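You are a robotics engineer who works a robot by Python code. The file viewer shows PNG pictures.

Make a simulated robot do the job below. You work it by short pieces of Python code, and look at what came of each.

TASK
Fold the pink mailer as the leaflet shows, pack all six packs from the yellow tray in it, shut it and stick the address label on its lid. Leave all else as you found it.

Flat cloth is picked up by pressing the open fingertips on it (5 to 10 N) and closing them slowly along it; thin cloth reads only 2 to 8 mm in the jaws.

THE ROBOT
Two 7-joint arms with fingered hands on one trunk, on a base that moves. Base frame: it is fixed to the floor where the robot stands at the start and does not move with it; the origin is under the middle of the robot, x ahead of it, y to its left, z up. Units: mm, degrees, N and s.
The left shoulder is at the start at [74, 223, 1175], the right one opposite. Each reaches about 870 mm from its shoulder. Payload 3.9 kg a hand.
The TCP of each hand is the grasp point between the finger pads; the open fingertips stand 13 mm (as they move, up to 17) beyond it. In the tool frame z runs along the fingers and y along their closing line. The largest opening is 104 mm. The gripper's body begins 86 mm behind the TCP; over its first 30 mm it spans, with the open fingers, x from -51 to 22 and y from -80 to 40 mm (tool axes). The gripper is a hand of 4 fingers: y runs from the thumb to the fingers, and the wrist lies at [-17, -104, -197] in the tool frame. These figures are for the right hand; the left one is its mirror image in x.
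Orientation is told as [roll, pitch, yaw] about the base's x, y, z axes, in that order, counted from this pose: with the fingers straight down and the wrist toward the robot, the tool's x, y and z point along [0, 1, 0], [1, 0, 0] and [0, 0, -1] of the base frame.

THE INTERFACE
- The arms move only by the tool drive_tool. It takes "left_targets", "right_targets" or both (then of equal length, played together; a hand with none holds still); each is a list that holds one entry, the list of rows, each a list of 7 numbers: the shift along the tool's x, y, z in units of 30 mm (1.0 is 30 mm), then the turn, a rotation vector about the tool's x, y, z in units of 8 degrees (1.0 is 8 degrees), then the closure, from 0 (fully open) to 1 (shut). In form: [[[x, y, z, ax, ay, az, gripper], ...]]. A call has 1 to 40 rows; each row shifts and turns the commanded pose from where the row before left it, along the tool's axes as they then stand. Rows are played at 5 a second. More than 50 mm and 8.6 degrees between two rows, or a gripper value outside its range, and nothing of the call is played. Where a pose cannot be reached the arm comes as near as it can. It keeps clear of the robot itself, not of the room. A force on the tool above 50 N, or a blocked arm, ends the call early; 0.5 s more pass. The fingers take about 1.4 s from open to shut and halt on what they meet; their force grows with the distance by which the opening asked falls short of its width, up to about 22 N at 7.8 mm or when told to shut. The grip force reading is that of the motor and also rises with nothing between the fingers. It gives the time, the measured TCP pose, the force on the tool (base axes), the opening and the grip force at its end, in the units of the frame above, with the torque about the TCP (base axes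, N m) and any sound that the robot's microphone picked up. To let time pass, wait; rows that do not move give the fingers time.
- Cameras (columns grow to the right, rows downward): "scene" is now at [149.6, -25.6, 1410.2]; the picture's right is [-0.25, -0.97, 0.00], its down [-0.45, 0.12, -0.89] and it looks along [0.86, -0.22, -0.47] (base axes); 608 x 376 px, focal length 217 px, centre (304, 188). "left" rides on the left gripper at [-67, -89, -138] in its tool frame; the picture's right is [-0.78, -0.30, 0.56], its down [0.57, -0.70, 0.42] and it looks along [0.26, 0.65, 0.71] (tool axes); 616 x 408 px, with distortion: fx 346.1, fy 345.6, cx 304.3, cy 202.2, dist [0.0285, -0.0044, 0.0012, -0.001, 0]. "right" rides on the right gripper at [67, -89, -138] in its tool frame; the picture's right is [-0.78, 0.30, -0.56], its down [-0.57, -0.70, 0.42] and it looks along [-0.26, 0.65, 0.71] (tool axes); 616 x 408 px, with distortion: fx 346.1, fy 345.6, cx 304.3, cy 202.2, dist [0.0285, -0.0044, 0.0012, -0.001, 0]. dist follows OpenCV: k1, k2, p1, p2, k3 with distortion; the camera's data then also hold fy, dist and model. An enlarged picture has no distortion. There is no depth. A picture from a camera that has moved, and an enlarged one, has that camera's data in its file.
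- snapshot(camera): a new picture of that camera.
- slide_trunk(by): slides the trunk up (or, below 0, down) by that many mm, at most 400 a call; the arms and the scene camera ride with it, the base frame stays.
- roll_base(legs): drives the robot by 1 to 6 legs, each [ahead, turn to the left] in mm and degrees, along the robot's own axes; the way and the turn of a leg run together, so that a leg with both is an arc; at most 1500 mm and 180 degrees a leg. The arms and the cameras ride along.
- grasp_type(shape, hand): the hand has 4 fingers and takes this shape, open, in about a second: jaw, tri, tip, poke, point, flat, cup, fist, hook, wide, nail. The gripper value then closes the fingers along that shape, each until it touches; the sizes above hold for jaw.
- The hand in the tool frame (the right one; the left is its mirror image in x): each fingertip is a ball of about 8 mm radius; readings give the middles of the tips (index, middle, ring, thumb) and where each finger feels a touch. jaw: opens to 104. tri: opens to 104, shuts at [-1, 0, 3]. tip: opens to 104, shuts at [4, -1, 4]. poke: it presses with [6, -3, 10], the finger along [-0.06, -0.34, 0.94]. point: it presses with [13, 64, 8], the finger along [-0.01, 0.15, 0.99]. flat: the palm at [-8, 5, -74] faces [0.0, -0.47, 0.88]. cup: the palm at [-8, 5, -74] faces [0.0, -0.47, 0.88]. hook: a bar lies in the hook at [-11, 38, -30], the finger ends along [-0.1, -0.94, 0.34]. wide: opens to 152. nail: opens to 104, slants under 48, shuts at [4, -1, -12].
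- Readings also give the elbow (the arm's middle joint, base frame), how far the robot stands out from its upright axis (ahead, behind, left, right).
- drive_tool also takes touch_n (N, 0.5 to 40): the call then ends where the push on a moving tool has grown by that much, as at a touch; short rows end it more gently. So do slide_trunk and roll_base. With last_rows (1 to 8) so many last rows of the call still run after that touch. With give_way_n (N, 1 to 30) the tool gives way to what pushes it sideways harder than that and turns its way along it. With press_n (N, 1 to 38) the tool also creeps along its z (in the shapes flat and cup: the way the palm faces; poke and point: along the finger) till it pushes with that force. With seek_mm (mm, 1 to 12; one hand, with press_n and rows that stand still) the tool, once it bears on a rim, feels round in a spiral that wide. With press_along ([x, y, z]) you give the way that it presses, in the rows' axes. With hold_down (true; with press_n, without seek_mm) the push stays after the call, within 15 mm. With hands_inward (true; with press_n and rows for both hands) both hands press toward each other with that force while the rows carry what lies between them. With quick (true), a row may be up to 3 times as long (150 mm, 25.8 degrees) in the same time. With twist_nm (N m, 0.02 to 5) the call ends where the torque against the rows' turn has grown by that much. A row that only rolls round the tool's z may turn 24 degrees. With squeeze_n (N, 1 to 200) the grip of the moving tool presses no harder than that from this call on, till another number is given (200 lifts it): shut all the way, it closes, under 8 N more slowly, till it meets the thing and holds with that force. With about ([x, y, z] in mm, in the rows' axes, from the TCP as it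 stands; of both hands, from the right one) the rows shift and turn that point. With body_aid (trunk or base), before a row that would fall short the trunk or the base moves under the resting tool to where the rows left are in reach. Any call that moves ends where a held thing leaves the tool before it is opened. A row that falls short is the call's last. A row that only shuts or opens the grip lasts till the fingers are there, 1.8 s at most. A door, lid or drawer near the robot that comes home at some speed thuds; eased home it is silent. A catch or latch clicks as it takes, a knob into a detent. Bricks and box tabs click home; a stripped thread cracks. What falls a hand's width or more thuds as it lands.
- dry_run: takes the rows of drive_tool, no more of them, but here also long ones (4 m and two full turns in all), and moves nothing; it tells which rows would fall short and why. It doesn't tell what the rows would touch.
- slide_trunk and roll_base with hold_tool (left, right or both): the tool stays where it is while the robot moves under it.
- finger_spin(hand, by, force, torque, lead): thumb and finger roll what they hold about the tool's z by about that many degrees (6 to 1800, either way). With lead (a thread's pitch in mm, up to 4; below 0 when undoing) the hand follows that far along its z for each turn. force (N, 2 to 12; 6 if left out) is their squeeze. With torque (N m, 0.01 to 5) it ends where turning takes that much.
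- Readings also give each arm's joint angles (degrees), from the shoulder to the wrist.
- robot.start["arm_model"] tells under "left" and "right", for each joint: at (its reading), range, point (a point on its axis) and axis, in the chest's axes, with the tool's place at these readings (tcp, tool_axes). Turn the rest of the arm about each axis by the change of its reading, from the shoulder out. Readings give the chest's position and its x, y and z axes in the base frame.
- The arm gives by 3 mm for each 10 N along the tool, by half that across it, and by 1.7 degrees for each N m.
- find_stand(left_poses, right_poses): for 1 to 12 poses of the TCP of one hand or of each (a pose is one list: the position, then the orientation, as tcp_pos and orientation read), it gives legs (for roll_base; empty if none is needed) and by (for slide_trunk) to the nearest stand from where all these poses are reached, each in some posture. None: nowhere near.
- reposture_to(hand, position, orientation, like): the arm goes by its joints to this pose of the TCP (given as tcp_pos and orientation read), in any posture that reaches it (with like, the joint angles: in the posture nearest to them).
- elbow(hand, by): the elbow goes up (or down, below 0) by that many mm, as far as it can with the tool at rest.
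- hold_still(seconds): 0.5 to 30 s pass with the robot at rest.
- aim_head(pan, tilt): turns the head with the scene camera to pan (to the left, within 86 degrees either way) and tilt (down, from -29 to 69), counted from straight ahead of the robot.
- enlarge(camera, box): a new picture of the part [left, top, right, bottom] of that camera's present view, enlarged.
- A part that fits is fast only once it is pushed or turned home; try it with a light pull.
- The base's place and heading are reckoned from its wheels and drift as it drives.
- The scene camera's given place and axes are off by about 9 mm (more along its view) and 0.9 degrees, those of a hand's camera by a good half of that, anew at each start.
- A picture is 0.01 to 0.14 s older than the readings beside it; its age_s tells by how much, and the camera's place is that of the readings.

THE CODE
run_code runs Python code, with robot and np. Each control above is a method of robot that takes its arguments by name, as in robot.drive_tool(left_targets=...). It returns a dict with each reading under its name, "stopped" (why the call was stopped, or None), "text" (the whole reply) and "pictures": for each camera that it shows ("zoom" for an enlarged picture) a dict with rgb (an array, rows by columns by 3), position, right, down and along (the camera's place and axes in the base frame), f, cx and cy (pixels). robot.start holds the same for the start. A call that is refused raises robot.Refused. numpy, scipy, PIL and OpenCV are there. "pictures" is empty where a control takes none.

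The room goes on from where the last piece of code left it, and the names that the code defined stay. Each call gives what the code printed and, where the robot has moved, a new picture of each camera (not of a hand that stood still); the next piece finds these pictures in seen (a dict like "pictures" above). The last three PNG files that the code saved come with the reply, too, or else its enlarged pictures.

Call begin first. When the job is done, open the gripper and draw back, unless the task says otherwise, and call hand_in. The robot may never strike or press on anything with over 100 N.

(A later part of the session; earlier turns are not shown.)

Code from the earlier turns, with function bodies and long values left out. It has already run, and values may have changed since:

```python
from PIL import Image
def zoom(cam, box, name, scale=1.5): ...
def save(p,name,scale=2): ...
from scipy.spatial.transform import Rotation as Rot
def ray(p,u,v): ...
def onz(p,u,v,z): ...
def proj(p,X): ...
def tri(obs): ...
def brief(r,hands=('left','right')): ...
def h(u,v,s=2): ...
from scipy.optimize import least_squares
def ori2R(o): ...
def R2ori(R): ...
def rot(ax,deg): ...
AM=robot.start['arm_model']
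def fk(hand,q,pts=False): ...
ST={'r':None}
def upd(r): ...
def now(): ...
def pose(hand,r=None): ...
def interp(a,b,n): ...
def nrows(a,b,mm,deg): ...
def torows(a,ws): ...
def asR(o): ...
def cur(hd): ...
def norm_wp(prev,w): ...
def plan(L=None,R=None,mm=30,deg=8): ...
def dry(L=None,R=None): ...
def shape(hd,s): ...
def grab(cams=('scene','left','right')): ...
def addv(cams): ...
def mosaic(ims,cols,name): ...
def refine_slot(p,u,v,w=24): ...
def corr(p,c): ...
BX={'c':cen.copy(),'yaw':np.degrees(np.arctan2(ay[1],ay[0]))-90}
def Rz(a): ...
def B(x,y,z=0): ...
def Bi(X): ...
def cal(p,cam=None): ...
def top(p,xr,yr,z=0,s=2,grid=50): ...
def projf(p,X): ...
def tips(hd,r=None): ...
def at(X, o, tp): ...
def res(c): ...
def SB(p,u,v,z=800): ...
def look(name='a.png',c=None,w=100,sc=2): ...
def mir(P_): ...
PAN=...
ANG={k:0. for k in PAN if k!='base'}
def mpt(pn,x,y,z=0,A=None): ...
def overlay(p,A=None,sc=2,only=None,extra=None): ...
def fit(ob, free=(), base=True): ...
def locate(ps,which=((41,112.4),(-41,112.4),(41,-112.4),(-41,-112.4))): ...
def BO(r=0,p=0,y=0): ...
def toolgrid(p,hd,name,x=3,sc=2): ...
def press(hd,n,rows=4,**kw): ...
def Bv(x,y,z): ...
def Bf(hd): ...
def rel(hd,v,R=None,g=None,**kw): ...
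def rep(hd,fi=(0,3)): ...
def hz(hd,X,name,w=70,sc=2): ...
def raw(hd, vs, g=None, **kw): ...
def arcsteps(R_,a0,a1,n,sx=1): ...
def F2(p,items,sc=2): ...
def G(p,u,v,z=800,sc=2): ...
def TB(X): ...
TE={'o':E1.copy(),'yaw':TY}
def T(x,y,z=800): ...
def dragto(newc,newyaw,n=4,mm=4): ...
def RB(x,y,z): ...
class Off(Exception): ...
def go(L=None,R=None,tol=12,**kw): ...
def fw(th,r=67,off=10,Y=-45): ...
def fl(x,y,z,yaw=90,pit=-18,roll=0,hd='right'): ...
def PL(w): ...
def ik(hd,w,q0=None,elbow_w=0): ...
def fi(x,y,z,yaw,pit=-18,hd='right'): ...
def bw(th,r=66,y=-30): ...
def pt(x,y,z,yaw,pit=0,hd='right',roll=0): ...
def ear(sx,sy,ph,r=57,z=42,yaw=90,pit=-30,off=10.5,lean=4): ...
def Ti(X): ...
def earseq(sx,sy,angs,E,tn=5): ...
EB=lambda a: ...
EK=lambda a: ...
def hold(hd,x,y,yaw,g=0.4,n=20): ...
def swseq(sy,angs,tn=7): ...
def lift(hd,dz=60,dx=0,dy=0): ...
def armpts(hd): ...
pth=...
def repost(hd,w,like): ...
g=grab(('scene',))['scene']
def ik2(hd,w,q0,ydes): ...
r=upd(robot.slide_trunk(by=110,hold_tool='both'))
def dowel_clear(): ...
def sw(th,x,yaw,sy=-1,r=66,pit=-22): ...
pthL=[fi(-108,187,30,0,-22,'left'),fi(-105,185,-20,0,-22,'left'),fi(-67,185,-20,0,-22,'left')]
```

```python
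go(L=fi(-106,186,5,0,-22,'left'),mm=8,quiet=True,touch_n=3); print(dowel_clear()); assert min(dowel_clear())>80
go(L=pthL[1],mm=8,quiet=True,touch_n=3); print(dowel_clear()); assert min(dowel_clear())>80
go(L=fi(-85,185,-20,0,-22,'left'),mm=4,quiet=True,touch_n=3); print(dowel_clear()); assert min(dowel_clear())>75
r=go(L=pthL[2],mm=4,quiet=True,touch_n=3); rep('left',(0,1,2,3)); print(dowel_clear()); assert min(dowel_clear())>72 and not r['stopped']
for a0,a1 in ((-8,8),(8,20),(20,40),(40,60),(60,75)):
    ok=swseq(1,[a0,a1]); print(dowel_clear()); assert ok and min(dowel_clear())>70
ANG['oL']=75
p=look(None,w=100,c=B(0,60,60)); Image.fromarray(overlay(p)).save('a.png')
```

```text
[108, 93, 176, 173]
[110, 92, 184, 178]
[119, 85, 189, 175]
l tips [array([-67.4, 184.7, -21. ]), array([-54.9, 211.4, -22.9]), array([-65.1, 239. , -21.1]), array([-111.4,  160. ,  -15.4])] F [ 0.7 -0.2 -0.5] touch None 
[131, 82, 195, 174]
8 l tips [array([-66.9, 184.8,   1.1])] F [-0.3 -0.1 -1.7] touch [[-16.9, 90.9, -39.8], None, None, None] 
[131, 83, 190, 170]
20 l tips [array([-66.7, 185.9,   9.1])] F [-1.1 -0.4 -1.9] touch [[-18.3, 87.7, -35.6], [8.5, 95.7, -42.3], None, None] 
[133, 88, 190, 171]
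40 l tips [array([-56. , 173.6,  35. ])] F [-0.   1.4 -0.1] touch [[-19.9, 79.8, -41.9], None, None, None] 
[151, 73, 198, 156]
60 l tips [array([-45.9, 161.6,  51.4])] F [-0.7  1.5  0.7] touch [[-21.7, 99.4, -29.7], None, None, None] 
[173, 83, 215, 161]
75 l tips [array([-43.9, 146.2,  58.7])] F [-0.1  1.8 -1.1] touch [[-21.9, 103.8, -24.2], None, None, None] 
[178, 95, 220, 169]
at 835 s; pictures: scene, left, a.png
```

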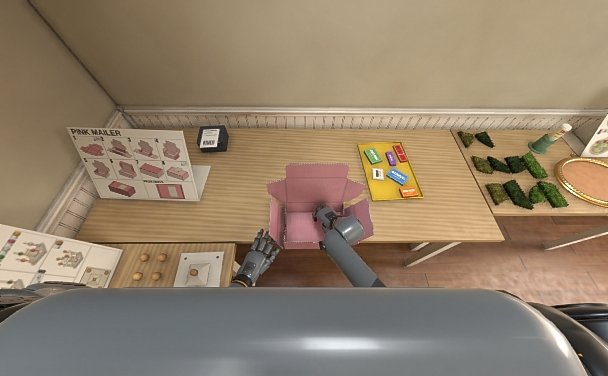

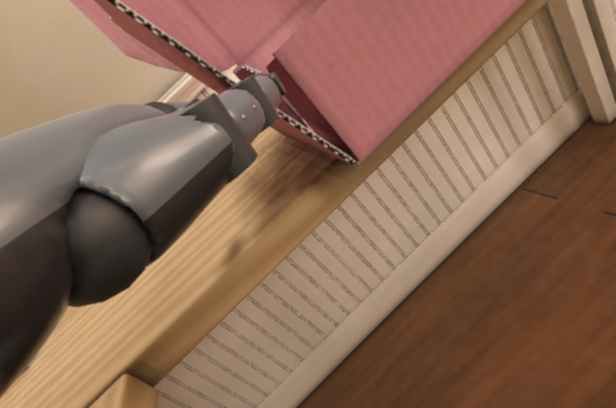

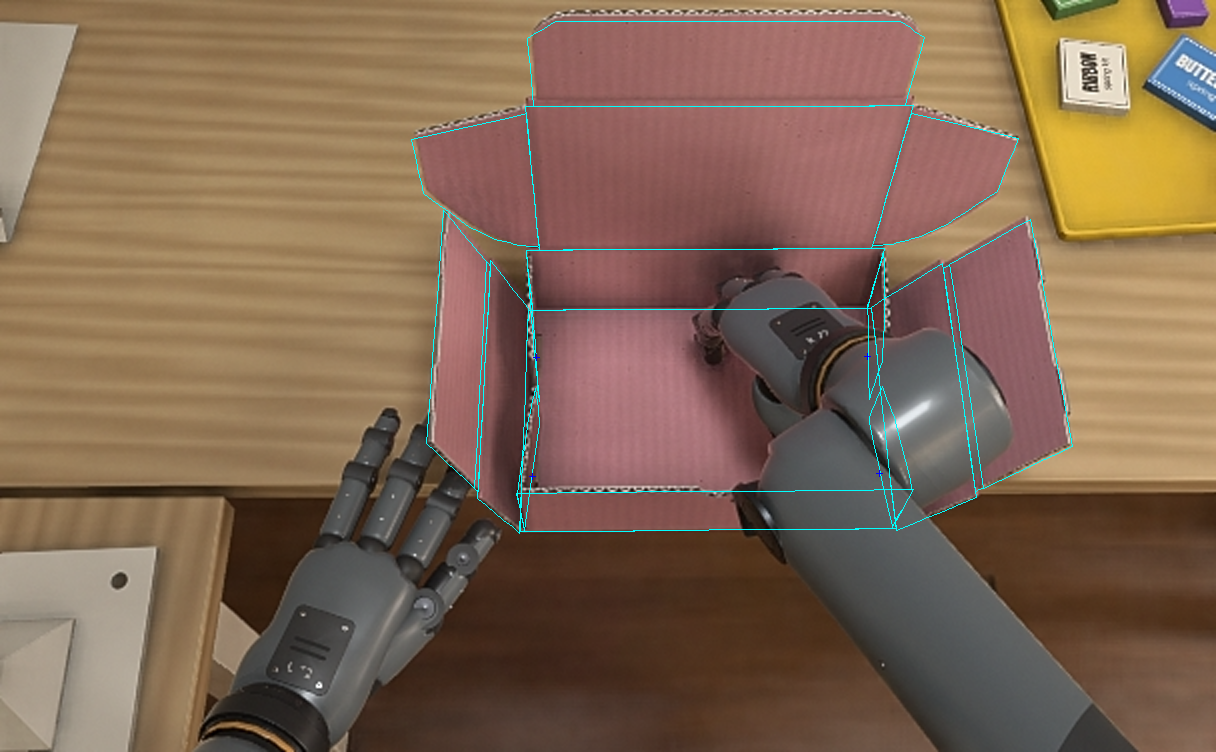

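```python
swseq(1,[75,85,90],tn=4)
go(L=[sw(75,-45,18,1),sw(58,-47,15,1),fi(-105,165,62,-8,-20,'left'),fi(-110,180,130,-8,-10,'left')],mm=8,quiet=True); print(dowel_clear())
ANG['oL']=62
go(L=[(B(-150,200,170),BO(0,0,-20))],mm=15,deg=5,quiet=True); print(dowel_clear(),ST['r']['left_joint angles'])
shape('left','jaw')
lift('right',30)
go(R=[(B(0,-30,120),BO(0,0,20),0.5),(B(-77,0,108),BO(0,0,9),0.55)],mm=12,deg=5,quiet=True)
p=look(None,w=100,c=B(0,0,60)); Image.fromarray(overlay(p)).save('a.png')
```

```text
off left [ 0.4 -1.5  2.7] 0.1
85 l tips [array([-44.8, 132.3,  68.8])] F [-0.3  1.4 -0.7] touch [[-22.8, 104.5, -23.6], None, None, None] 
90 l tips [array([-47. , 130.2,  59.3])] F [ 0.6  0.6 -0.4] touch [[-22.2, 101.0, -20.5], None, None, None] 
[196, 173, 237, 228]
[310, 262, 328, 297] [12.1, 71.8, -91.2, 131.9, -31.7, -53.9, 93.2]
  off right [-2.4 -0.9 -8.8] 0.7
at 851 s; pictures: scene, right, left, a.png
```

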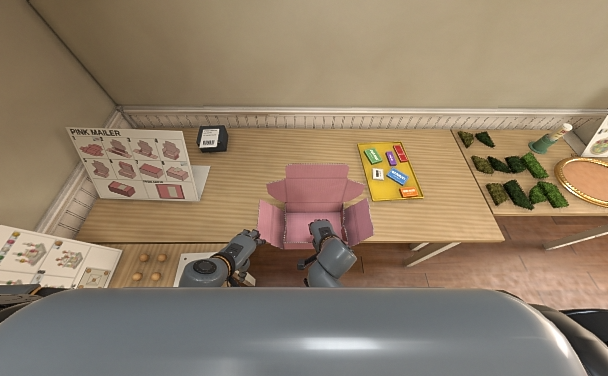

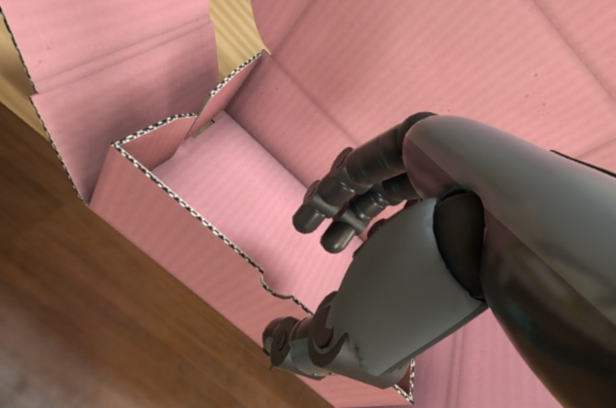

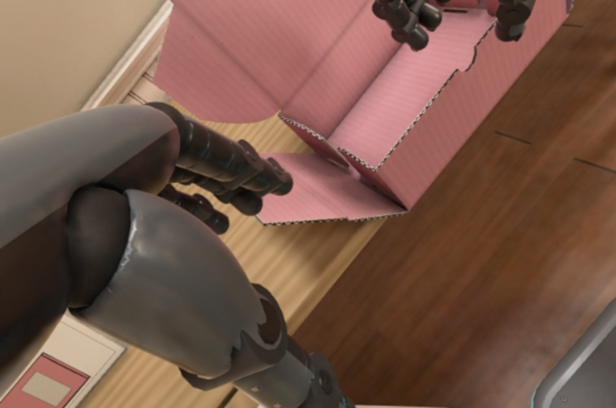

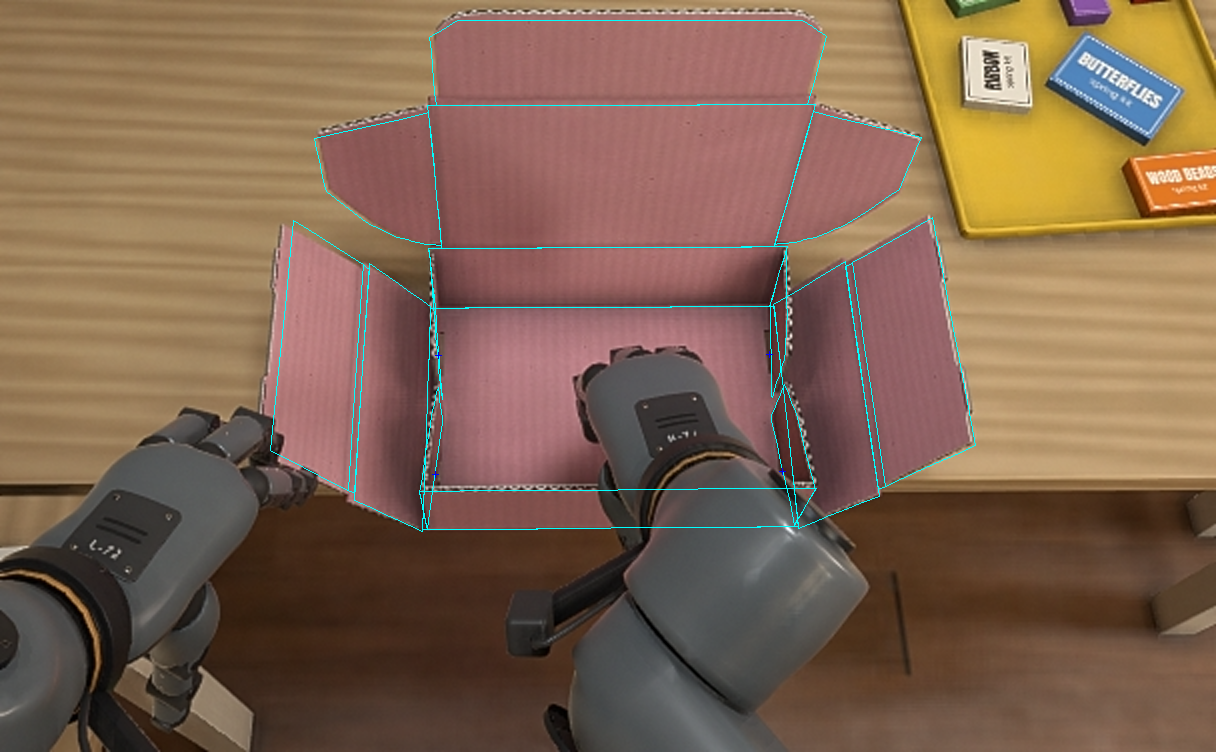

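```python
ANG['oL']=59
go(R=(B(-76,0,48),BO(0,0,9),0.6),mm=8,touch_n=4,quiet=True)
go(R=(None,None,0.85),pad=2,quiet=True); go(R=(None,None,1.0),pad=4,squeeze_n=15,quiet=True); rep('right',(0,1,3))
go(R=(B(-76,0,51),),quiet=True)
BX['c']=T(88,25,802); BX['yaw']=TE['yaw']
go(R=(B(-76,0,51),BO(0,0,9)),mm=4,deg=2,touch_n=8,quiet=True)
go(R=(B(-76,0,40),),mm=1.5,touch_n=3,quiet=True); press('right',8,rows=4)
raw('right',[(-3,0,0)]*4,press_n=8); rep('right',(0,3))
raw('right',[(3,0,0)]*3,press_n=8); rep('right',(0,3))
raw('right',[(0,0,0)]*3,g=0.55,squeeze_n=200); lift('right',70)
go(R=[(B(-90,-60,185),BO(0,0,20),0.4),(B(-50,-260,190),BO(0,-10,60),0.4)],mm=20,deg=5,quiet=True)
r=upd(robot.roll_base(legs=[[65,0]])); r=upd(robot.slide_trunk(by=-60)); print(r['robot x, y, heading'],r['chest position']); brief(r)
p=look(None,w=115,c=B(0,0,60)); Image.fromarray(overlay(p)).save('a.png')
```

```text
r tips [array([-68.1,   8. ,  43.9]), array([-67.6, -10.8,  43.9]), array([-81. ,  -2.1,  45.2])] F [ 0.8  0.1 -0.2] touch [[8.1, 4.1, 3.0], [-10.1, 1.2, 3.6], [-28.8, -0.7, 0.3], [0.9, -0.6, 2.0]] 
R [883.2 169.8 849.8] [0.3 0.2 3.3] F [-0.9 -1.   7.7] w 1.6 ff 14.7 elb [ 506.1  -31.1 1156.8]
  > right_touch: [[8.0, 4.1, 3.2], [-10.8, -0.6, 2.8], [-28.7, -2.8, 0.6], [-0.5, -0.8, 4.0]]
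r tips [array([-78.6,   9.1,  42.7]), array([-94.1,  -0.7,  42.3])] F [ 2.7 -0.6  5.3] touch [[7.9, 4.2, 3.5], [-9.6, 1.2, 4.3], [-29.0, -2.6, 0.7], [-1.6, -0.4, 0.5]] 
r tips [array([-71.8,   9.8,  42.7]), array([-85.6,   0.3,  42.7])] F [-0.4 -2.   8.7] touch [[7.2, 3.7, 2.7], [-10.6, 0.7, 3.0], [-28.7, -2.4, 0.0], [-0.7, -1.2, 2.0]] 
  off right [-3.7 -0.6 -4.4] 0.0
  off right [2.7 1.5 0.8] 0.3
[564.0, 221.4, -6.3] [565.2, 220.7, 1384.4]
L [847.4 324.7 913.3] [ -0.2  -0.1 -25.9] F [ 0.1 -0.3  0.9] w 98.9 ff 0.0 elb [ 733.8  694.2 1270.6]
R [950.2 -99.2 933.8] [-0.1 -9.7 54.3] F [-0.1 -0.3 -0.3] w 61.5 ff 0.0 elb [ 628.3 -296.4 1338.6]
at 877 s; pictures: scene, right, left, a.png
```

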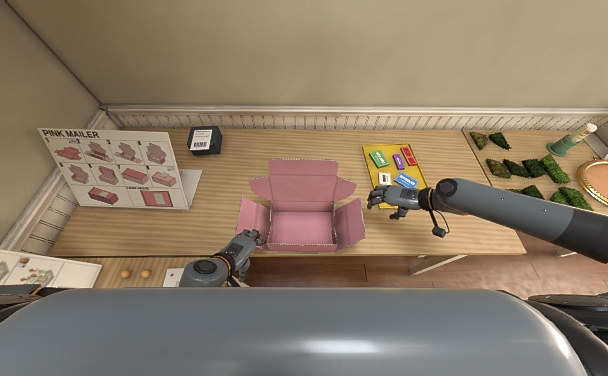

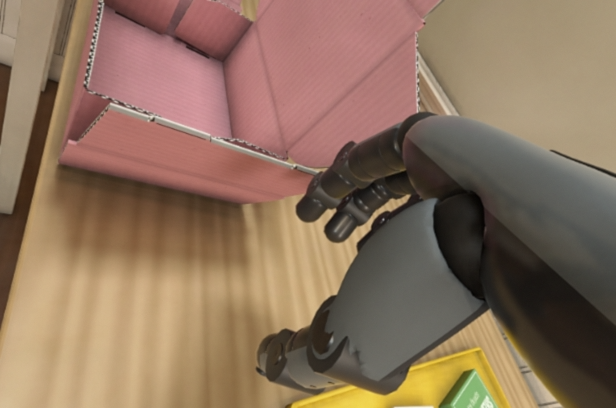

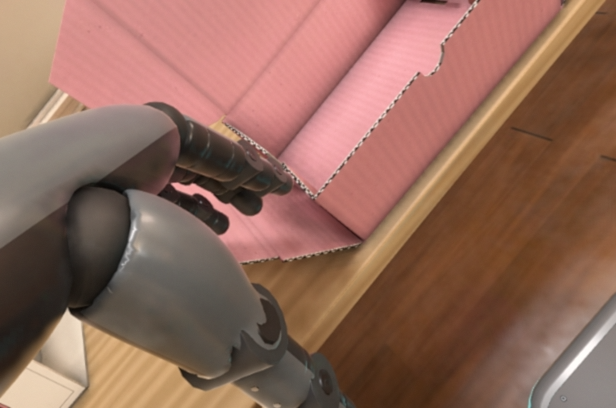

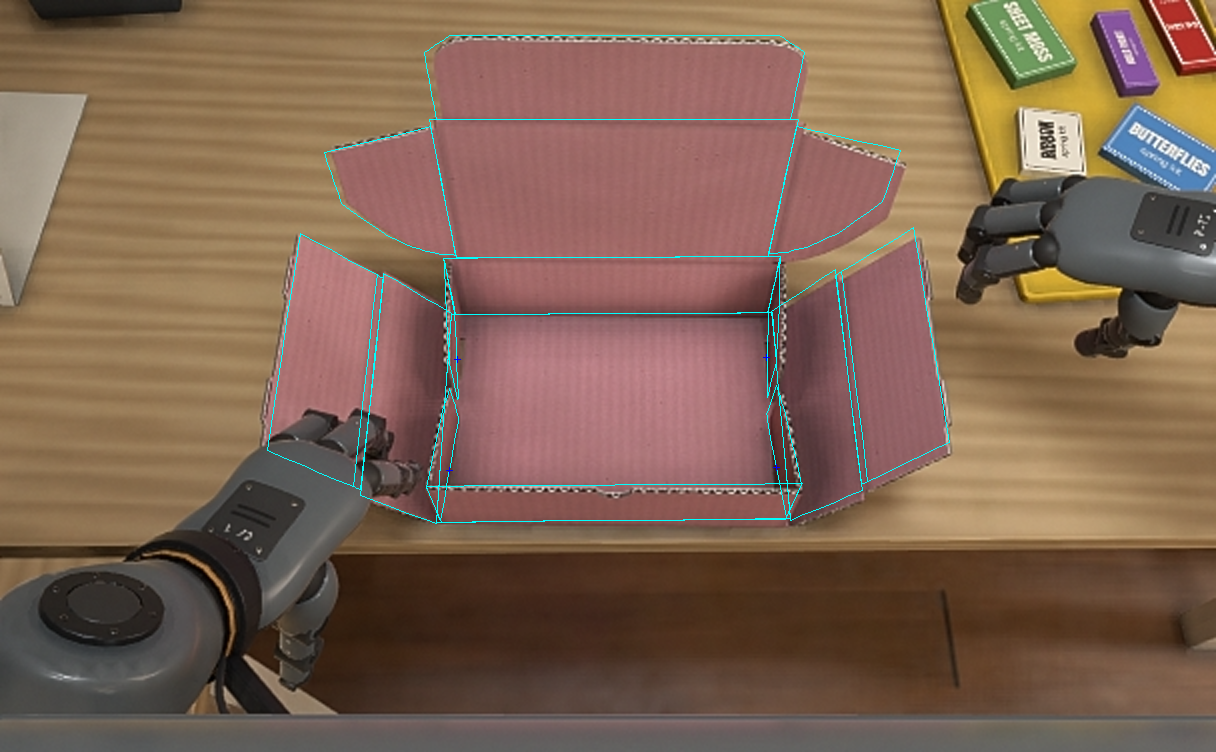

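```python
import inspect
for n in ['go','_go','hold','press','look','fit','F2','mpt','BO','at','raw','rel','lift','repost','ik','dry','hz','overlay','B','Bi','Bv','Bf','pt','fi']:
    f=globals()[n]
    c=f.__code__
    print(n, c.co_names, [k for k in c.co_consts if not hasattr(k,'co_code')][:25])
p=look('a.png',w=130)
```

```text
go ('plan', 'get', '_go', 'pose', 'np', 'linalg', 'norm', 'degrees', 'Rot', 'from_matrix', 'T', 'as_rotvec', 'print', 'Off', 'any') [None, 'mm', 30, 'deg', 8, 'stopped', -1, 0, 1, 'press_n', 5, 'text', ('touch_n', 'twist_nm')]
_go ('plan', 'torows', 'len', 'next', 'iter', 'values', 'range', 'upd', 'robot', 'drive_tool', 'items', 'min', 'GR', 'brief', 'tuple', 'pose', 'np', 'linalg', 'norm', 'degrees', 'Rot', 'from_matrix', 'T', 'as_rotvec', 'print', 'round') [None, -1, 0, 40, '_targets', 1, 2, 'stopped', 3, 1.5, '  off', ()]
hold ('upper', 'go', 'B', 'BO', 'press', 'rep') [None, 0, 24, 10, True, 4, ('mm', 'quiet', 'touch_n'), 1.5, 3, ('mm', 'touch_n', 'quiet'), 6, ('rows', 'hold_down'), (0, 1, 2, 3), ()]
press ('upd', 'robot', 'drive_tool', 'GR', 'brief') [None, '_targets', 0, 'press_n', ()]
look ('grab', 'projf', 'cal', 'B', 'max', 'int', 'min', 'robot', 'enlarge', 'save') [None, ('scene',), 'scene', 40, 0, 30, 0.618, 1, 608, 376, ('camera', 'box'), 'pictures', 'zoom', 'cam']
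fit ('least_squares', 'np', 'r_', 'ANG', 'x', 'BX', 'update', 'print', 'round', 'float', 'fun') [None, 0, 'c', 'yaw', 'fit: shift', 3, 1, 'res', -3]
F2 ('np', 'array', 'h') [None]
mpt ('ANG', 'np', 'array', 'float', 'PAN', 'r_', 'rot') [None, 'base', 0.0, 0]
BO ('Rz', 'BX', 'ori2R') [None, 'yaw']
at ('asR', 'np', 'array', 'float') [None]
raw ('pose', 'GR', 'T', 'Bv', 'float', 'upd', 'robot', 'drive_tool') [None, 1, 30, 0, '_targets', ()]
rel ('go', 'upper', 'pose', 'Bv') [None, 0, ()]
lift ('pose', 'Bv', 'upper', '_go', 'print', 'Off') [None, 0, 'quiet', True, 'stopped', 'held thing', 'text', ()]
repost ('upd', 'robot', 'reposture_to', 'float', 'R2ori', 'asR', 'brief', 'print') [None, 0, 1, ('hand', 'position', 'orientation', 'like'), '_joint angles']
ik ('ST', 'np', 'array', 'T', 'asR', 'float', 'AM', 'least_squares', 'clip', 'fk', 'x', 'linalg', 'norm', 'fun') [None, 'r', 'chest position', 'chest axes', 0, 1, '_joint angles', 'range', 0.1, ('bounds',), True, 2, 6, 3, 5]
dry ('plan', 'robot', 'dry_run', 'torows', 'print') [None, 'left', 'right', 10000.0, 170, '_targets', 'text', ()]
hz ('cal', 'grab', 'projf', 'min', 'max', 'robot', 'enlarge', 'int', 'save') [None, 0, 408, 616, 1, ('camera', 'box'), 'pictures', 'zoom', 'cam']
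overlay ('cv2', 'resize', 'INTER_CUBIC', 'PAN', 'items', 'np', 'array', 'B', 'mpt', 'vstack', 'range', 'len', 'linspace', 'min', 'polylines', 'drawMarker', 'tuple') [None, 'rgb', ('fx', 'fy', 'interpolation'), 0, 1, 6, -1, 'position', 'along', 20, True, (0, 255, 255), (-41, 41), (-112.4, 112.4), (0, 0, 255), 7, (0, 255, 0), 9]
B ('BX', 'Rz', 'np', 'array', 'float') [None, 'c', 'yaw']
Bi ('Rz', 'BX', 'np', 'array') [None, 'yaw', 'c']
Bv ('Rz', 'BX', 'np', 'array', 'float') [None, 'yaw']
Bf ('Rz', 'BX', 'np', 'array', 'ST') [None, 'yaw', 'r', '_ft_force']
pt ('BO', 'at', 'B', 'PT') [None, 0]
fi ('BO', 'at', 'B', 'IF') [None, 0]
at 877 s; pictures: a.png
```

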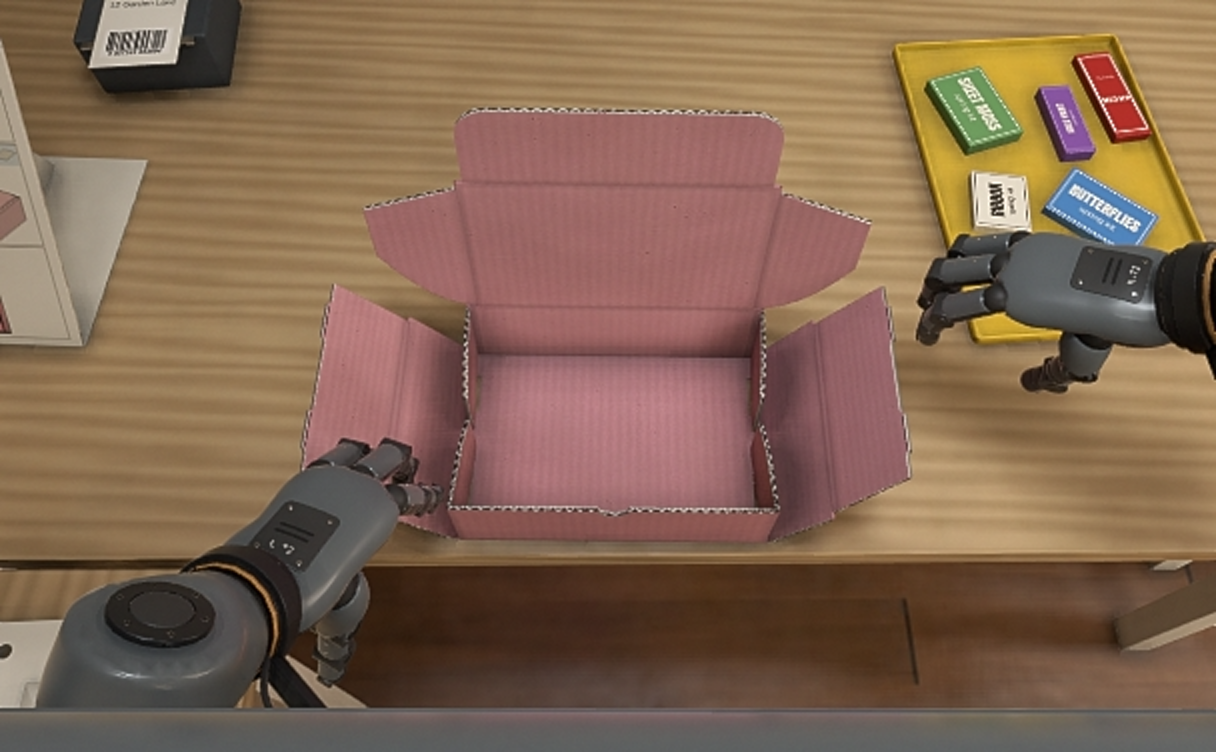

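```python
for k,v in PAN.items(): print(k,v)
p=look('a.png',w=100)
o=overlay(p)
print(type(o))
```

```text
base (None, None, None, [(-76.5, -119), (-76.5, 119), (76.5, 119), (76.5, -119)])
F ('base', (-76.5, 0), (0, 1), [(-76.5, -116), (-152, -116), (-152, 116), (-76.5, 116)])
K ('base', (76.5, 0), (0, -1), [(76.5, -116), (152.5, -116), (152.5, 116), (76.5, 116)])
eFL ('F', (0, 116), (1, 0), [(-80, 116), (-80, 186), (-82, 188.5), (-134, 188.5), (-146.5, 164), (-149.5, 116)])
eFR ('F', (0, -116), (-1, 0), [(-80, -116), (-80, -186), (-82, -188.5), (-134, -188.5), (-146.5, -164), (-149.5, -116)])
eKL ('K', (0, 116), (1, 0), [(80, 116), (80, 186), (82, 188.5), (134, 188.5), (146.5, 164), (149.5, 116)])
eKR ('K', (0, -116), (-1, 0), [(80, -116), (80, -186), (82, -188.5), (134, -188.5), (146.5, -164), (149.5, -116)])
lid ('K', (152.5, 0), (0, -1), [(152.5, -107.5), (302.5, -107.5), (302.5, 107.5), (152.5, 107.5)])
wL ('lid', (0, 107.5), (1, 0), [(156, 107.5), (158, 120), (166, 135), (180, 150), (218, 174), (272, 174), (296, 107.5)])
wR ('lid', (0, -107.5), (-1, 0), [(156, -107.5), (158, -120), (166, -135), (180, -150), (218, -174), (272, -174), (296, -107.5)])
tuck ('lid', (302.5, 0), (0, -1), [(302.5, -103), (360, -103), (373, -88), (373, 88), (360, 103), (302.5, 103)])
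oL ('base', (0, 119), (1, 0), [(-77.5, 119), (-77.5, 195), (77.5, 195), (77.5, 119)])
oR ('base', (0, -119), (-1, 0), [(-77.5, -119), (-77.5, -195), (77.5, -195), (77.5, -119)])
rL ('oL', (0, 195), (1, 0), [(-73.5, 195), (-73.5, 201.5), (73.5, 201.5), (73.5, 195)])
rR ('oR', (0, -195), (-1, 0), [(-73.5, -195), (-73.5, -201.5), (73.5, -201.5), (73.5, -195)])
iL ('rL', (0, 201.5), (1, 0), [(-73.5, 201.5), (-71, 275), (71, 275), (73.5, 201.5)])
iR ('rR', (0, -201.5), (-1, 0), [(-73.5, -201.5), (-71, -275), (71, -275), (73.5, -201.5)])
<class 'numpy.ndarray'>
at 877 s; pictures: a.png
```

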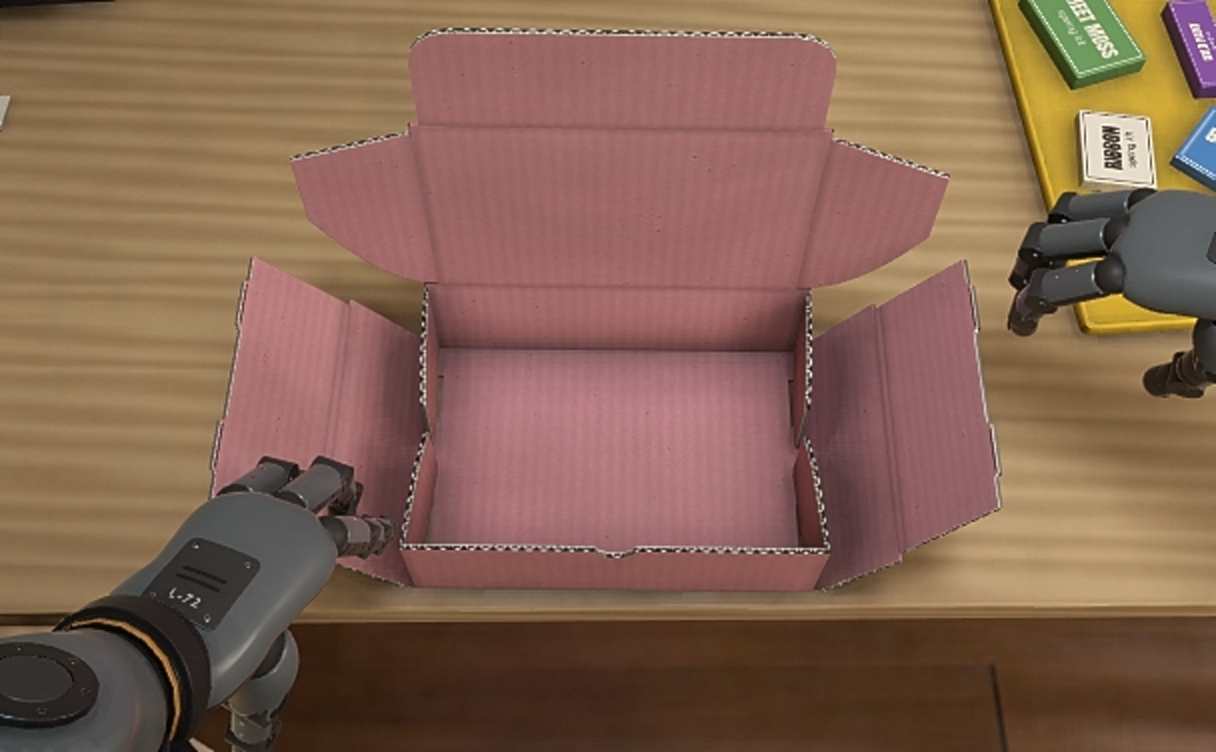

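```python
ob=F2(p,[((999,508),'iR',(-71,-275)),((965,261),'iR',(71,-275)),((252,257),'iL',(71,275)),
((402,547),'F',(-152,116)),((829,550),'F',(-152,-116)),((413,587),'base',(-76.5,118)),((819,590),'base',(-76.5,-118)),
((425,285),'K',(152.5,116)),((810,289),'K',(152.5,-116)),((409,124),'lid',(302.5,107.5)),((833,128),'lid',(302.5,-107.5))])
fit(ob,free=['F','K','lid','oL','oR'])
print(BX,ANG,Ti(BX['c']))
o=overlay(p)
from PIL import Image
Image.fromarray(o).save('o.png')
brief(ST['r'])
print(ST['r']['text'])
```

```text
fit: shift [-3.7 -1.4 -1. ] {'F': 91.5, 'K': 84.6, 'lid': 0.3, 'oL': 56.7, 'oR': 62.3} res [ 0.8 -0.2 -0.5 -1.2  0.   0.  -1.2 -0.4  1.3  0.1  0.   0.5 -1.4  0.8 -0.2 -0.1  0.8  0.   0.2 -0.3 -0.   0.4]
{'c': array([954.5, 159.7, 802. ]), 'yaw': np.float64(-6.781352933684179)} {'F': np.float64(91.5036618039822), 'K': np.float64(84.56124588440335), 'eFL': 96, 'eFR': 96, 'eKL': 96, 'eKR': 96, 'lid': np.float64(0.2640740273520538), 'wL': 0.0, 'wR': 0.0, 'tuck': 0.0, 'oL': np.float64(56.74670548306664), 'oR': np.float64(62.340542326802016), 'rL': 0.0, 'rR': 0.0, 'iL': 0.0, 'iR': 0.0} [84.4 23.2  2. ]
L [847.4 324.7 913.3] [ -0.2  -0.1 -25.9] F [ 0.1 -0.3  0.9] w 98.9 ff 0.0 elb [ 733.8  694.2 1270.6]
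R [950.2 -99.2 933.8] [-0.1 -9.7 54.3] F [-0.1 -0.3 -0.3] w 61.5 ff 0.0 elb [ 628.3 -296.4 1338.6]
time: 877.3
left_tcp_pos: [847.4, 324.7, 913.3]
left_orientation: [-0.2, -0.1, -25.9]
left_ft_force: [0.1, -0.3, 0.9]
left_torque: [0.03, 0.02, -0.04]
left_width: 98.9
left_finger_force: 0.0
left_shape: jaw
left_fingertips: [[-11.8, 58.4, 2.0], [11.0, 59.5, 3.9], [34.7, 59.3, -0.3], [-0.5, -60.2, 0.7]]
left_joint angles: [12.0, 71.6, -91.1, 131.4, -31.8, -53.6, 93.5]
left_elbow: [733.8, 694.2, 1270.6]
right_tcp_pos: [950.2, -99.2, 933.8]
right_orientation: [-0.1, -9.7, 54.3]
right_ft_force: [-0.1, -0.3, -0.3]
right_torque: [-0.01, 0.01, 0.01]
right_width: 61.5
right_finger_force: 0.0
right_shape: jaw
right_fingertips: [[10.1, 38.8, 4.4], [-11.0, 39.9, 3.7], [-33.3, 39.4, 0.0], [-0.4, -40.1, 3.4]]
right_joint angles: [12.2, 84.3, -50.1, 114.3, 117.6, -21.6, -65.5]
right_elbow: [628.3, -296.4, 1338.6]
trunk travel left (down, up): [-834.0, 106.0]
robot x, y, heading: [564.0, 221.4, -6.3]
stands out: [485.0, 236.0, 555.0, 573.0]
chest position: [565.2, 220.7, 1384.4]
chest axes: [[0.9936, -0.113, 0.0001], [0.113, 0.9936, 0.0], [-0.0001, 0.0, 1.0]]
head pan, tilt: [0.0, 58.1]
at 877 s; pictures: o.png
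```

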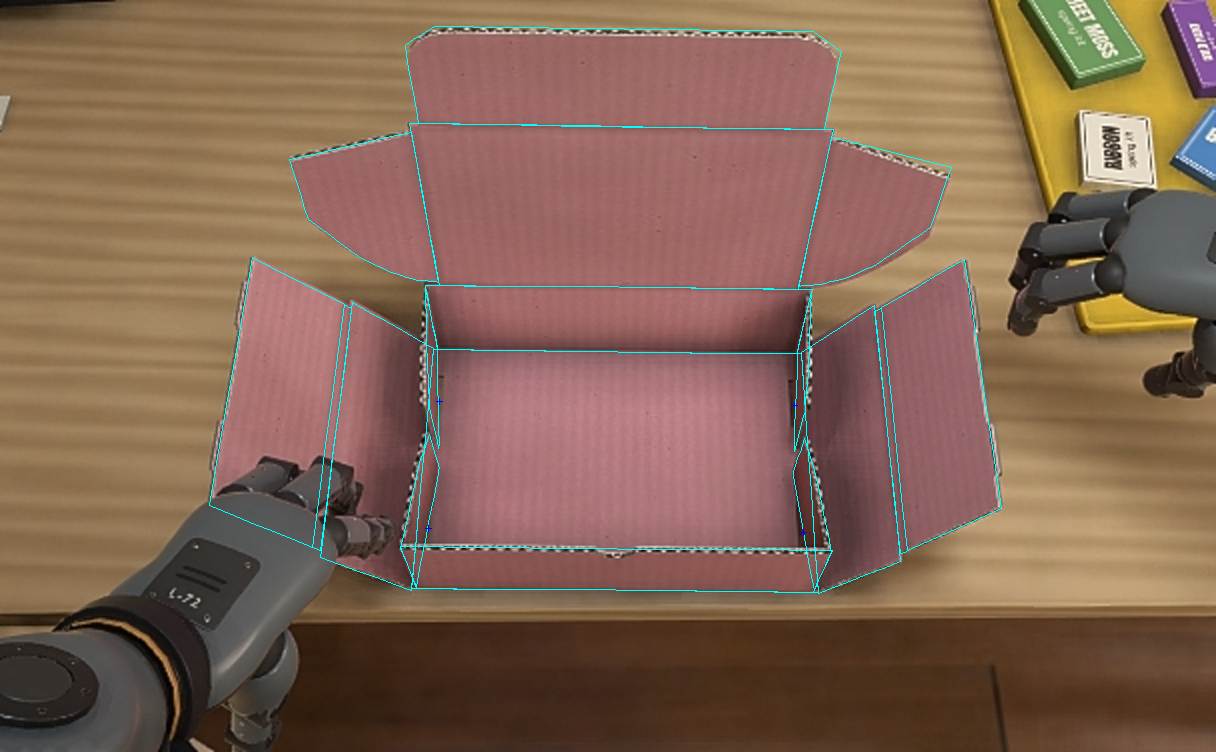

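```python
def jw(F,pit,sg=-1,x=-10,gap=39,yaw=None):
    """jaw pose with middle fingertip centre at (u,z)=F ; sg=-1 right side, +1 left side"""
    R=BO(0,pit,(-sg*90 if yaw is None else yaw))
    X=B(x,sg*(119-F[0]),F[1])
    return X-R@np.array([0,gap,4.]),R
lift('left',50,-10,0)
r=upd(robot.slide_trunk(by=-90,hold_tool='both')); brief(ST['r']); print(ST['r']['chest position'],dowel_clear())
path=[((-100,125),-50),((-80,112),-52),((-45,128),-55),((-10,135),-55),((34,126),-53),((58,88),-29),((52,45),-14),((16.5,25),0)]
for F,pit in path:
    w=jw(F,pit)
    print(F,pit,ik('right',w))
dry(R=[(*jw(F,pit),0.4) for F,pit in path])
```

```text
off left [-1.8 -2.3  0.9] 0.1
L [836.  323.5 964.1] [ -0.2   0.  -25.9] F [ 0.1  0.2 -0.7] w 98.9 ff 0.0 elb [ 731.9  703.4 1294.2]
R [950.5 -99.2 933.9] [-0.1 -9.6 54.3] F [-0.2 -0.9 -0.5] w 61.5 ff 0.1 elb [ 628.  -297.7 1338.1]
[564.6, 221.5, 1377.0] [332, 266, 337, 285]
(-100, 125) -50 (array([  11.1,   48.7,  -28.9,   58.2,  143.9,  -92.8, -120.8]), np.float64(0.008439429466954423), array([ 148.1, -427.9, -191.8]), array([ 398.8, -482.3, -431. ]))
(-80, 112) -52 (array([  12.2,   44.4,  -28.9,   54.3,  142.5,  -93.7, -122.3]), np.float64(0.009692155072603558), array([ 155.6, -411.6, -205.1]), array([ 398.9, -462.8, -452.6]))
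(-45, 128) -55 (array([  10. ,   44.3,  -29.3,   61.5,  144.9,  -89.8, -120.4]), np.float64(0.007861001255678197), array([ 144.8, -412. , -208.6]), array([ 399.1, -428. , -449.5]))
(-10, 135) -55 (array([   8.5,   44.4,  -30.6,   68.7,  145.2,  -83.7, -118.7]), np.float64(0.006655947316847955), array([ 137.2, -412.6, -210.4]), array([ 399.3, -393. , -442.5]))
(34, 126) -53 (array([   8.4,   42.7,  -33.3,   73.6,  142.6,  -76.4, -117.4]), np.float64(0.006165558715317975), array([ 136.8, -405. , -217.1]), array([ 399.5, -348.9, -442.9]))
(58, 88) -29 (array([ 13.1,  54. , -47.2,  95. , 126.4, -48.7, -99.7]), np.float64(0.0038163395550424154), array([ 149.6, -440.7, -176.7]), array([ 399.7, -301.2, -381.1]))
(52, 45) -14 (array([ 21.5,  57.1, -61.6, 100.3, 108.4, -36.3, -81.1]), np.float64(0.0019072219439796737), array([ 178.2, -444.6, -156.8]), array([ 399.9, -272.2, -370.1]))
(16.5, 25) 0 (array([ 24.7,  60. , -68.4, 105.4,  84.2, -35.5, -58. ]), np.float64(0.0029324360244151787), array([ 185. , -451.4, -142.1]), array([ 400. , -263.4, -349.4]))
every row is in reach
right fingertips at the last pose, as now bent (base frame): [[922.0, 60.0, 826.0], [943.0, 58.0, 826.0], [964.0, 55.0, 830.0], [923.0, -20.0, 827.0]]
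at 879 s; pictures: scene, left
```

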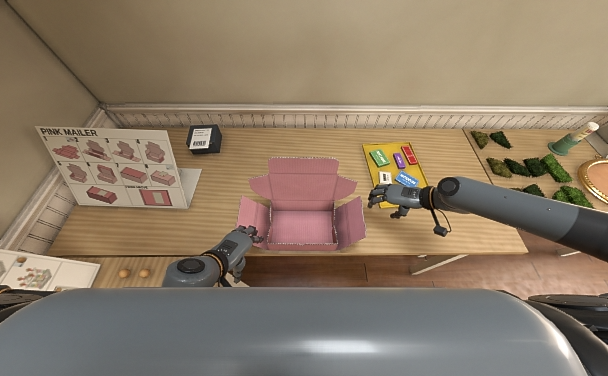

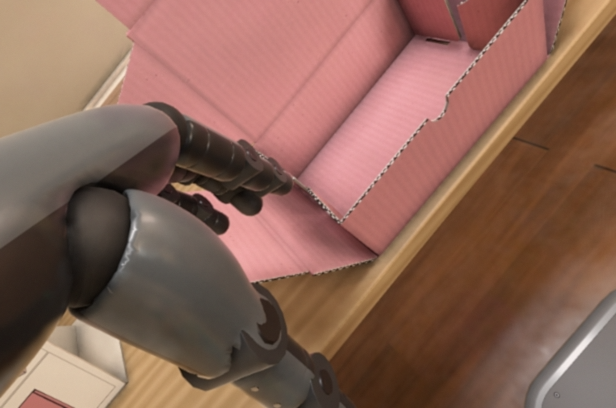

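```python
print(ST['r']['text'][:300])
print([j['range'] for j in AM['right']['joints']] if 'joints' in AM['right'] else AM['right'])
print(Bi(pose('left')[0]))
go(L=[(B(-60,90,170),BO(0,0,-25),0.4),(B(8,45,120),BO(0,0,-30),0.4)])
print(ST['r']['left_joint angles'])
```

```text
time: 878.8
left_tcp_pos: [836.0, 323.5, 964.1]
left_orientation: [-0.2, 0.0, -25.9]
left_ft_force: [0.1, 0.2, -0.7]
left_torque: [-0.02, -0.02, 0.03]
left_width: 98.9
left_finger_force: 0.0
left_shape: jaw
left_fingertips: [[-11.8, 58.4, 2.0], [11.0, 59.5, 3.9], [34.7, 59.3, -0.3], [-0.5, -60.2, 0.
{'at': [28.57, 38.69, -24.99, 139.48, 28.68, -111.01, 53.54], 'range': [[-66.0, 170.0], [-23.0, 147.0], [-147.0, 147.0], [2.0, 144.0], [-164.0, 164.0], [-115.0, 115.0], [-172.0, 172.0]], 'point': [[69.8, -153.5, 0.1], [79.7, -222.3, 2.5], [118.3, -273.6, -55.8], [234.2, -379.6, -186.9], [287.3, -298.7, -128.5], [379.5, -161.2, 45.1], [412.6, -161.2, 1.1]], 'axis': [[0.0, -0.9553, 0.2955], [-0.8782, -0.1413, -0.4569], [0.445, -0.5917, -0.6723], [0.2121, -0.6597, 0.721], [0.2271, 0.7509, 0.6202], [0.6423, -0.5941, 0.4842], [0.602, 0.0, -0.7985]], 'slides': [False, False, False, False, False, False, False], 'tcp': [484.0, -144.4, -151.5], 'tool_axes': [[-0.0001, 1.0, 0.0], [1.0, 0.0001, 0.0002], [0.0002, 0.0, -1.0]]}
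[-137.   148.7  162.1]
L [968.1 205.5 922.3] [  0.2   0.3 -36.7] F [-0.8  0.1 -0.2] w 62.8 ff 0.1 elb [ 833.   610.8 1214.8]
[33.4, 51.5, -86.3, 120.2, 0.0, -54.2, 72.2]
at 881 s; pictures: scene, left
```

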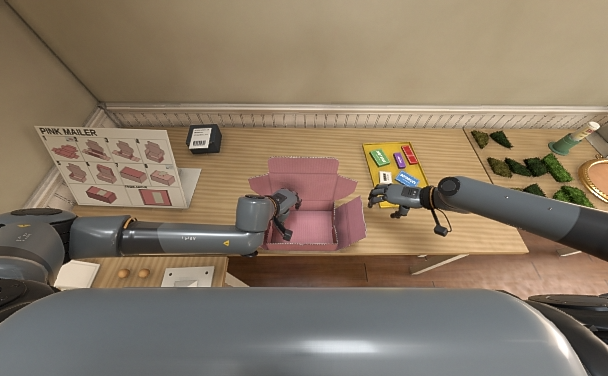

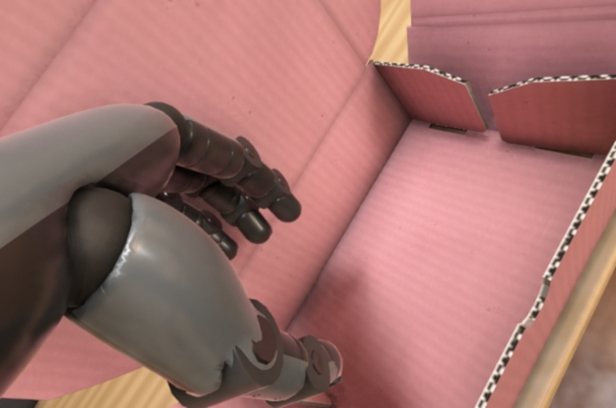

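```python
r=upd(robot.slide_trunk(by=-35)); brief(ST['r']); print(ST['r']['chest position'])
hold('left',8,45,-30)
print(Bi(pose('right')[0]))
go(R=[(*jw((-125,120),-25,yaw=75),0.4),(*jw((-100,115),-50),0.4)],touch_n=5)
rep('right',(0,1,2,3))
p=look('a.png',w=100)
```

```text
L [968.2 205.6 887.7] [  0.2   0.3 -36.7] F [-0.2 -0.1 -0.1] w 62.8 ff 0.0 elb [ 834.9  610.5 1185.8]
R [948.8 -99.7 898.4] [-0.1 -9.7 54.3] F [0.7 1.  0. ] w 61.5 ff 0.2 elb [ 628.8 -297.  1302. ]
[564.5, 220.9, 1342.8]
L [967.6 201.6 815.9] [ -0.4  -0.4 -36.8] F [-0.5  1.7 19.7] w 62.8 ff 0.0 elb [ 820.2  586.2 1148.6]
  > left_touch: [[-15.0, 42.5, 12.0], [12.0, 39.3, 11.9], -, [-4.2, -47.2, 11.9]]
l tips [array([36.6, 15. , 10. ]), array([47.7, 33.7, 11.6]), array([58.2, 51.7, 14. ]), array([-27.2,  63.6,  10.5])] F [-0.7  1.6 19.7] touch [[-15.0, 42.5, 12.0], [12.0, 39.3, 11.9], None, [-4.2, -47.2, 11.9]] 
[  24.  -258.    96.5]
R [917.1 -85.7 889.5] [  0.  -49.9  83.1] F [-0.1 -0.3  1.2] w 61.5 ff 0.1 elb [ 644.4 -229.6 1158.1]
  > left_touch: [[-14.5, 37.6, 11.8], [13.1, 37.2, 11.8], -, [-2.9, -46.2, 11.6]]
r tips [array([ -18.2, -219.7,  114.3]), array([   2.9, -219.6,  115.6]), array([  25.2, -222.8,  117.6]), array([  -7.8, -271.3,   54.6])] F [-0.1 -0.3  1.2] touch None
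at 894 s; pictures: scene, right, left, a.png
```

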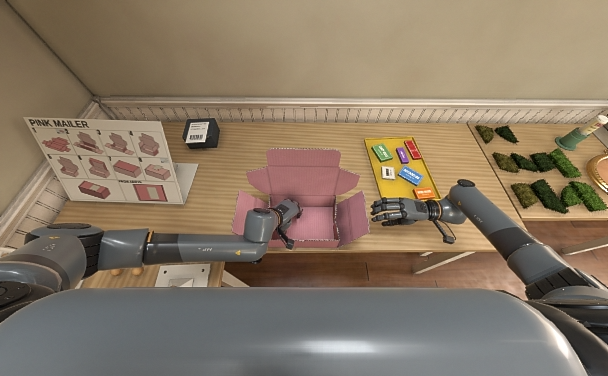

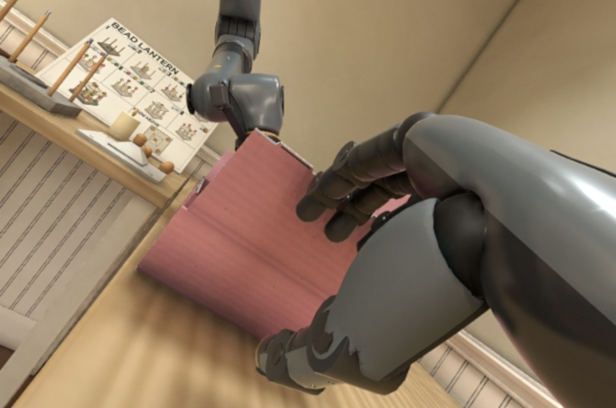

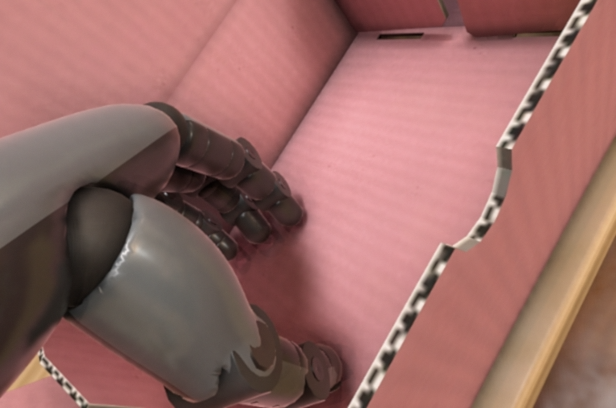

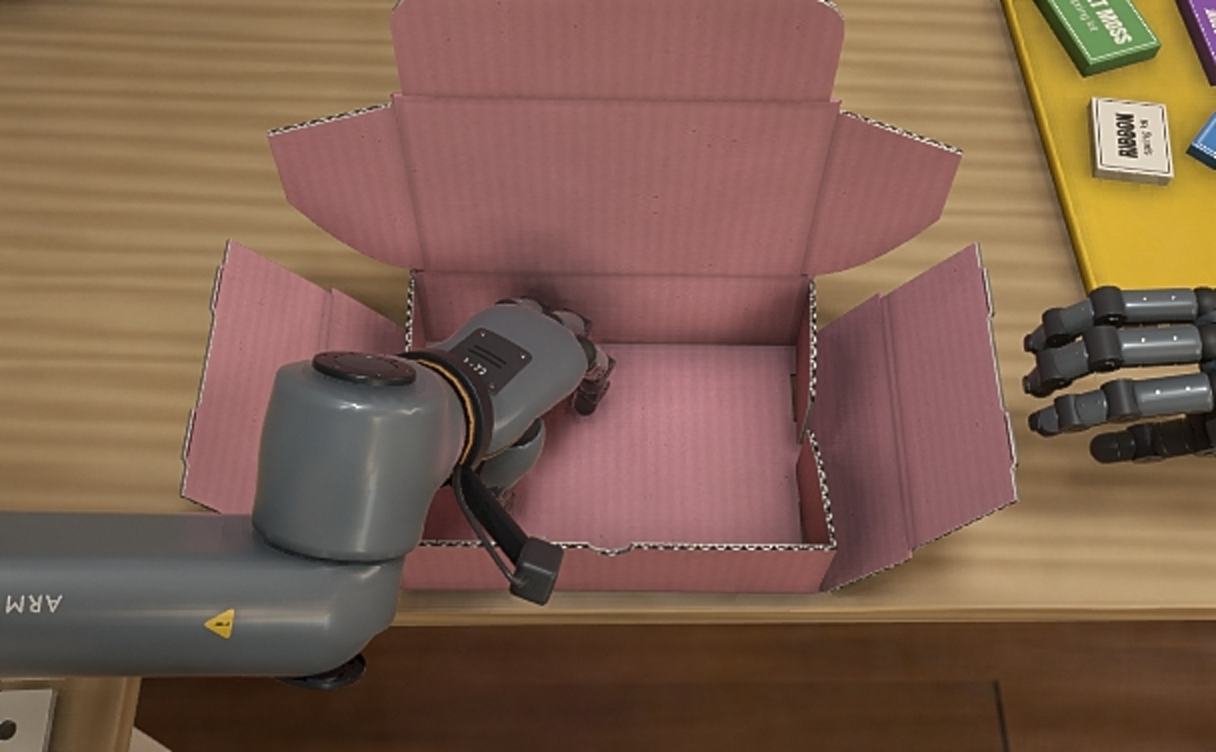

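```python
def roll(hd,pts,sg,tn=10,g=0.4,x=-10,mm=12,**kw):
    for F,pit in pts:
        go(**{hd[0].upper():[(*jw(F,pit,sg,x=x),g)]},touch_n=tn,mm=mm,quiet=True,**kw)
        t=[Bi(v) for v in tips(hd)]
        print(F,pit,'mid',np.round([t[1][0],119-sg*t[1][1],t[1][2]],1),'th',np.round([119-sg*t[3][1],t[3][2]],1),'F',np.round(Bf(hd),1),[int(v is not None) for v in (ST['r'].get(hd+'_touch') or [])],ST['r']['stopped'],[l for l in ST['r']['text'].split('\n') if 'sound' in l.lower() or 'heard' in l.lower()])
        if ST['r']['stopped']: break
print(tips('right'))
```

```text
[[ 910.5  -56.3  916.3]
 [ 931.4  -58.7  917.6]
 [ 953.2  -64.5  919.6]
 [ 914.7 -108.8  856.6]]
at 894 s; pictures: none, as the robot has not moved
```

```python
roll('right',[((-78,114),-52),((-60,123),-54),((-45,128),-55),((-28,133),-55),((-10,135),-55),((5,135),-55),((20,133),-54),((34,126),-53)],-1)
p=look('a.png',w=100)
```

```text
(-78, 114) -52 mid [  2.2 -76.4 113.8] th [-125.7   50.8] F [-0.1  0.3  0.5] [] None []
(-60, 123) -54 mid [ -1.5 -58.4 123.7] th [-105.6   59.1] F [-0.4 -0.7 -1.1] [] None []
(-45, 128) -55 mid [  1.7 -46.5 129.8] th [-92.8  64.5] F [ 0.2 -0.7 -0.1] [] None []
(-28, 133) -55 mid [  1.6 -28.4 134.7] th [-74.4  69.3] F [ 1.1  0.2 -0.6] [] None []
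(-10, 135) -55 mid [  0.2  -9.2 135. ] th [-55.2  69.6] F [0.1 0.1 0.6] [1, 0, 0, 0] None []
(5, 135) -55 mid [  0.4   5.  136.9] th [-41.   71.5] F [ 0.8 -1.5  0.4] [1, 0, 0, 0] None []
(20, 133) -54 mid [  0.9  20.2 134.5] th [-27.2  70. ] F [-0.3 -1.1  0.6] [1, 1, 0, 0] None []
(34, 126) -53 mid [  2.   34.2 125.3] th [-14.   61.5] F [ 0.  -2.   0.7] [0, 1, 0, 0] None []
at 903 s; pictures: scene, right, a.png
```

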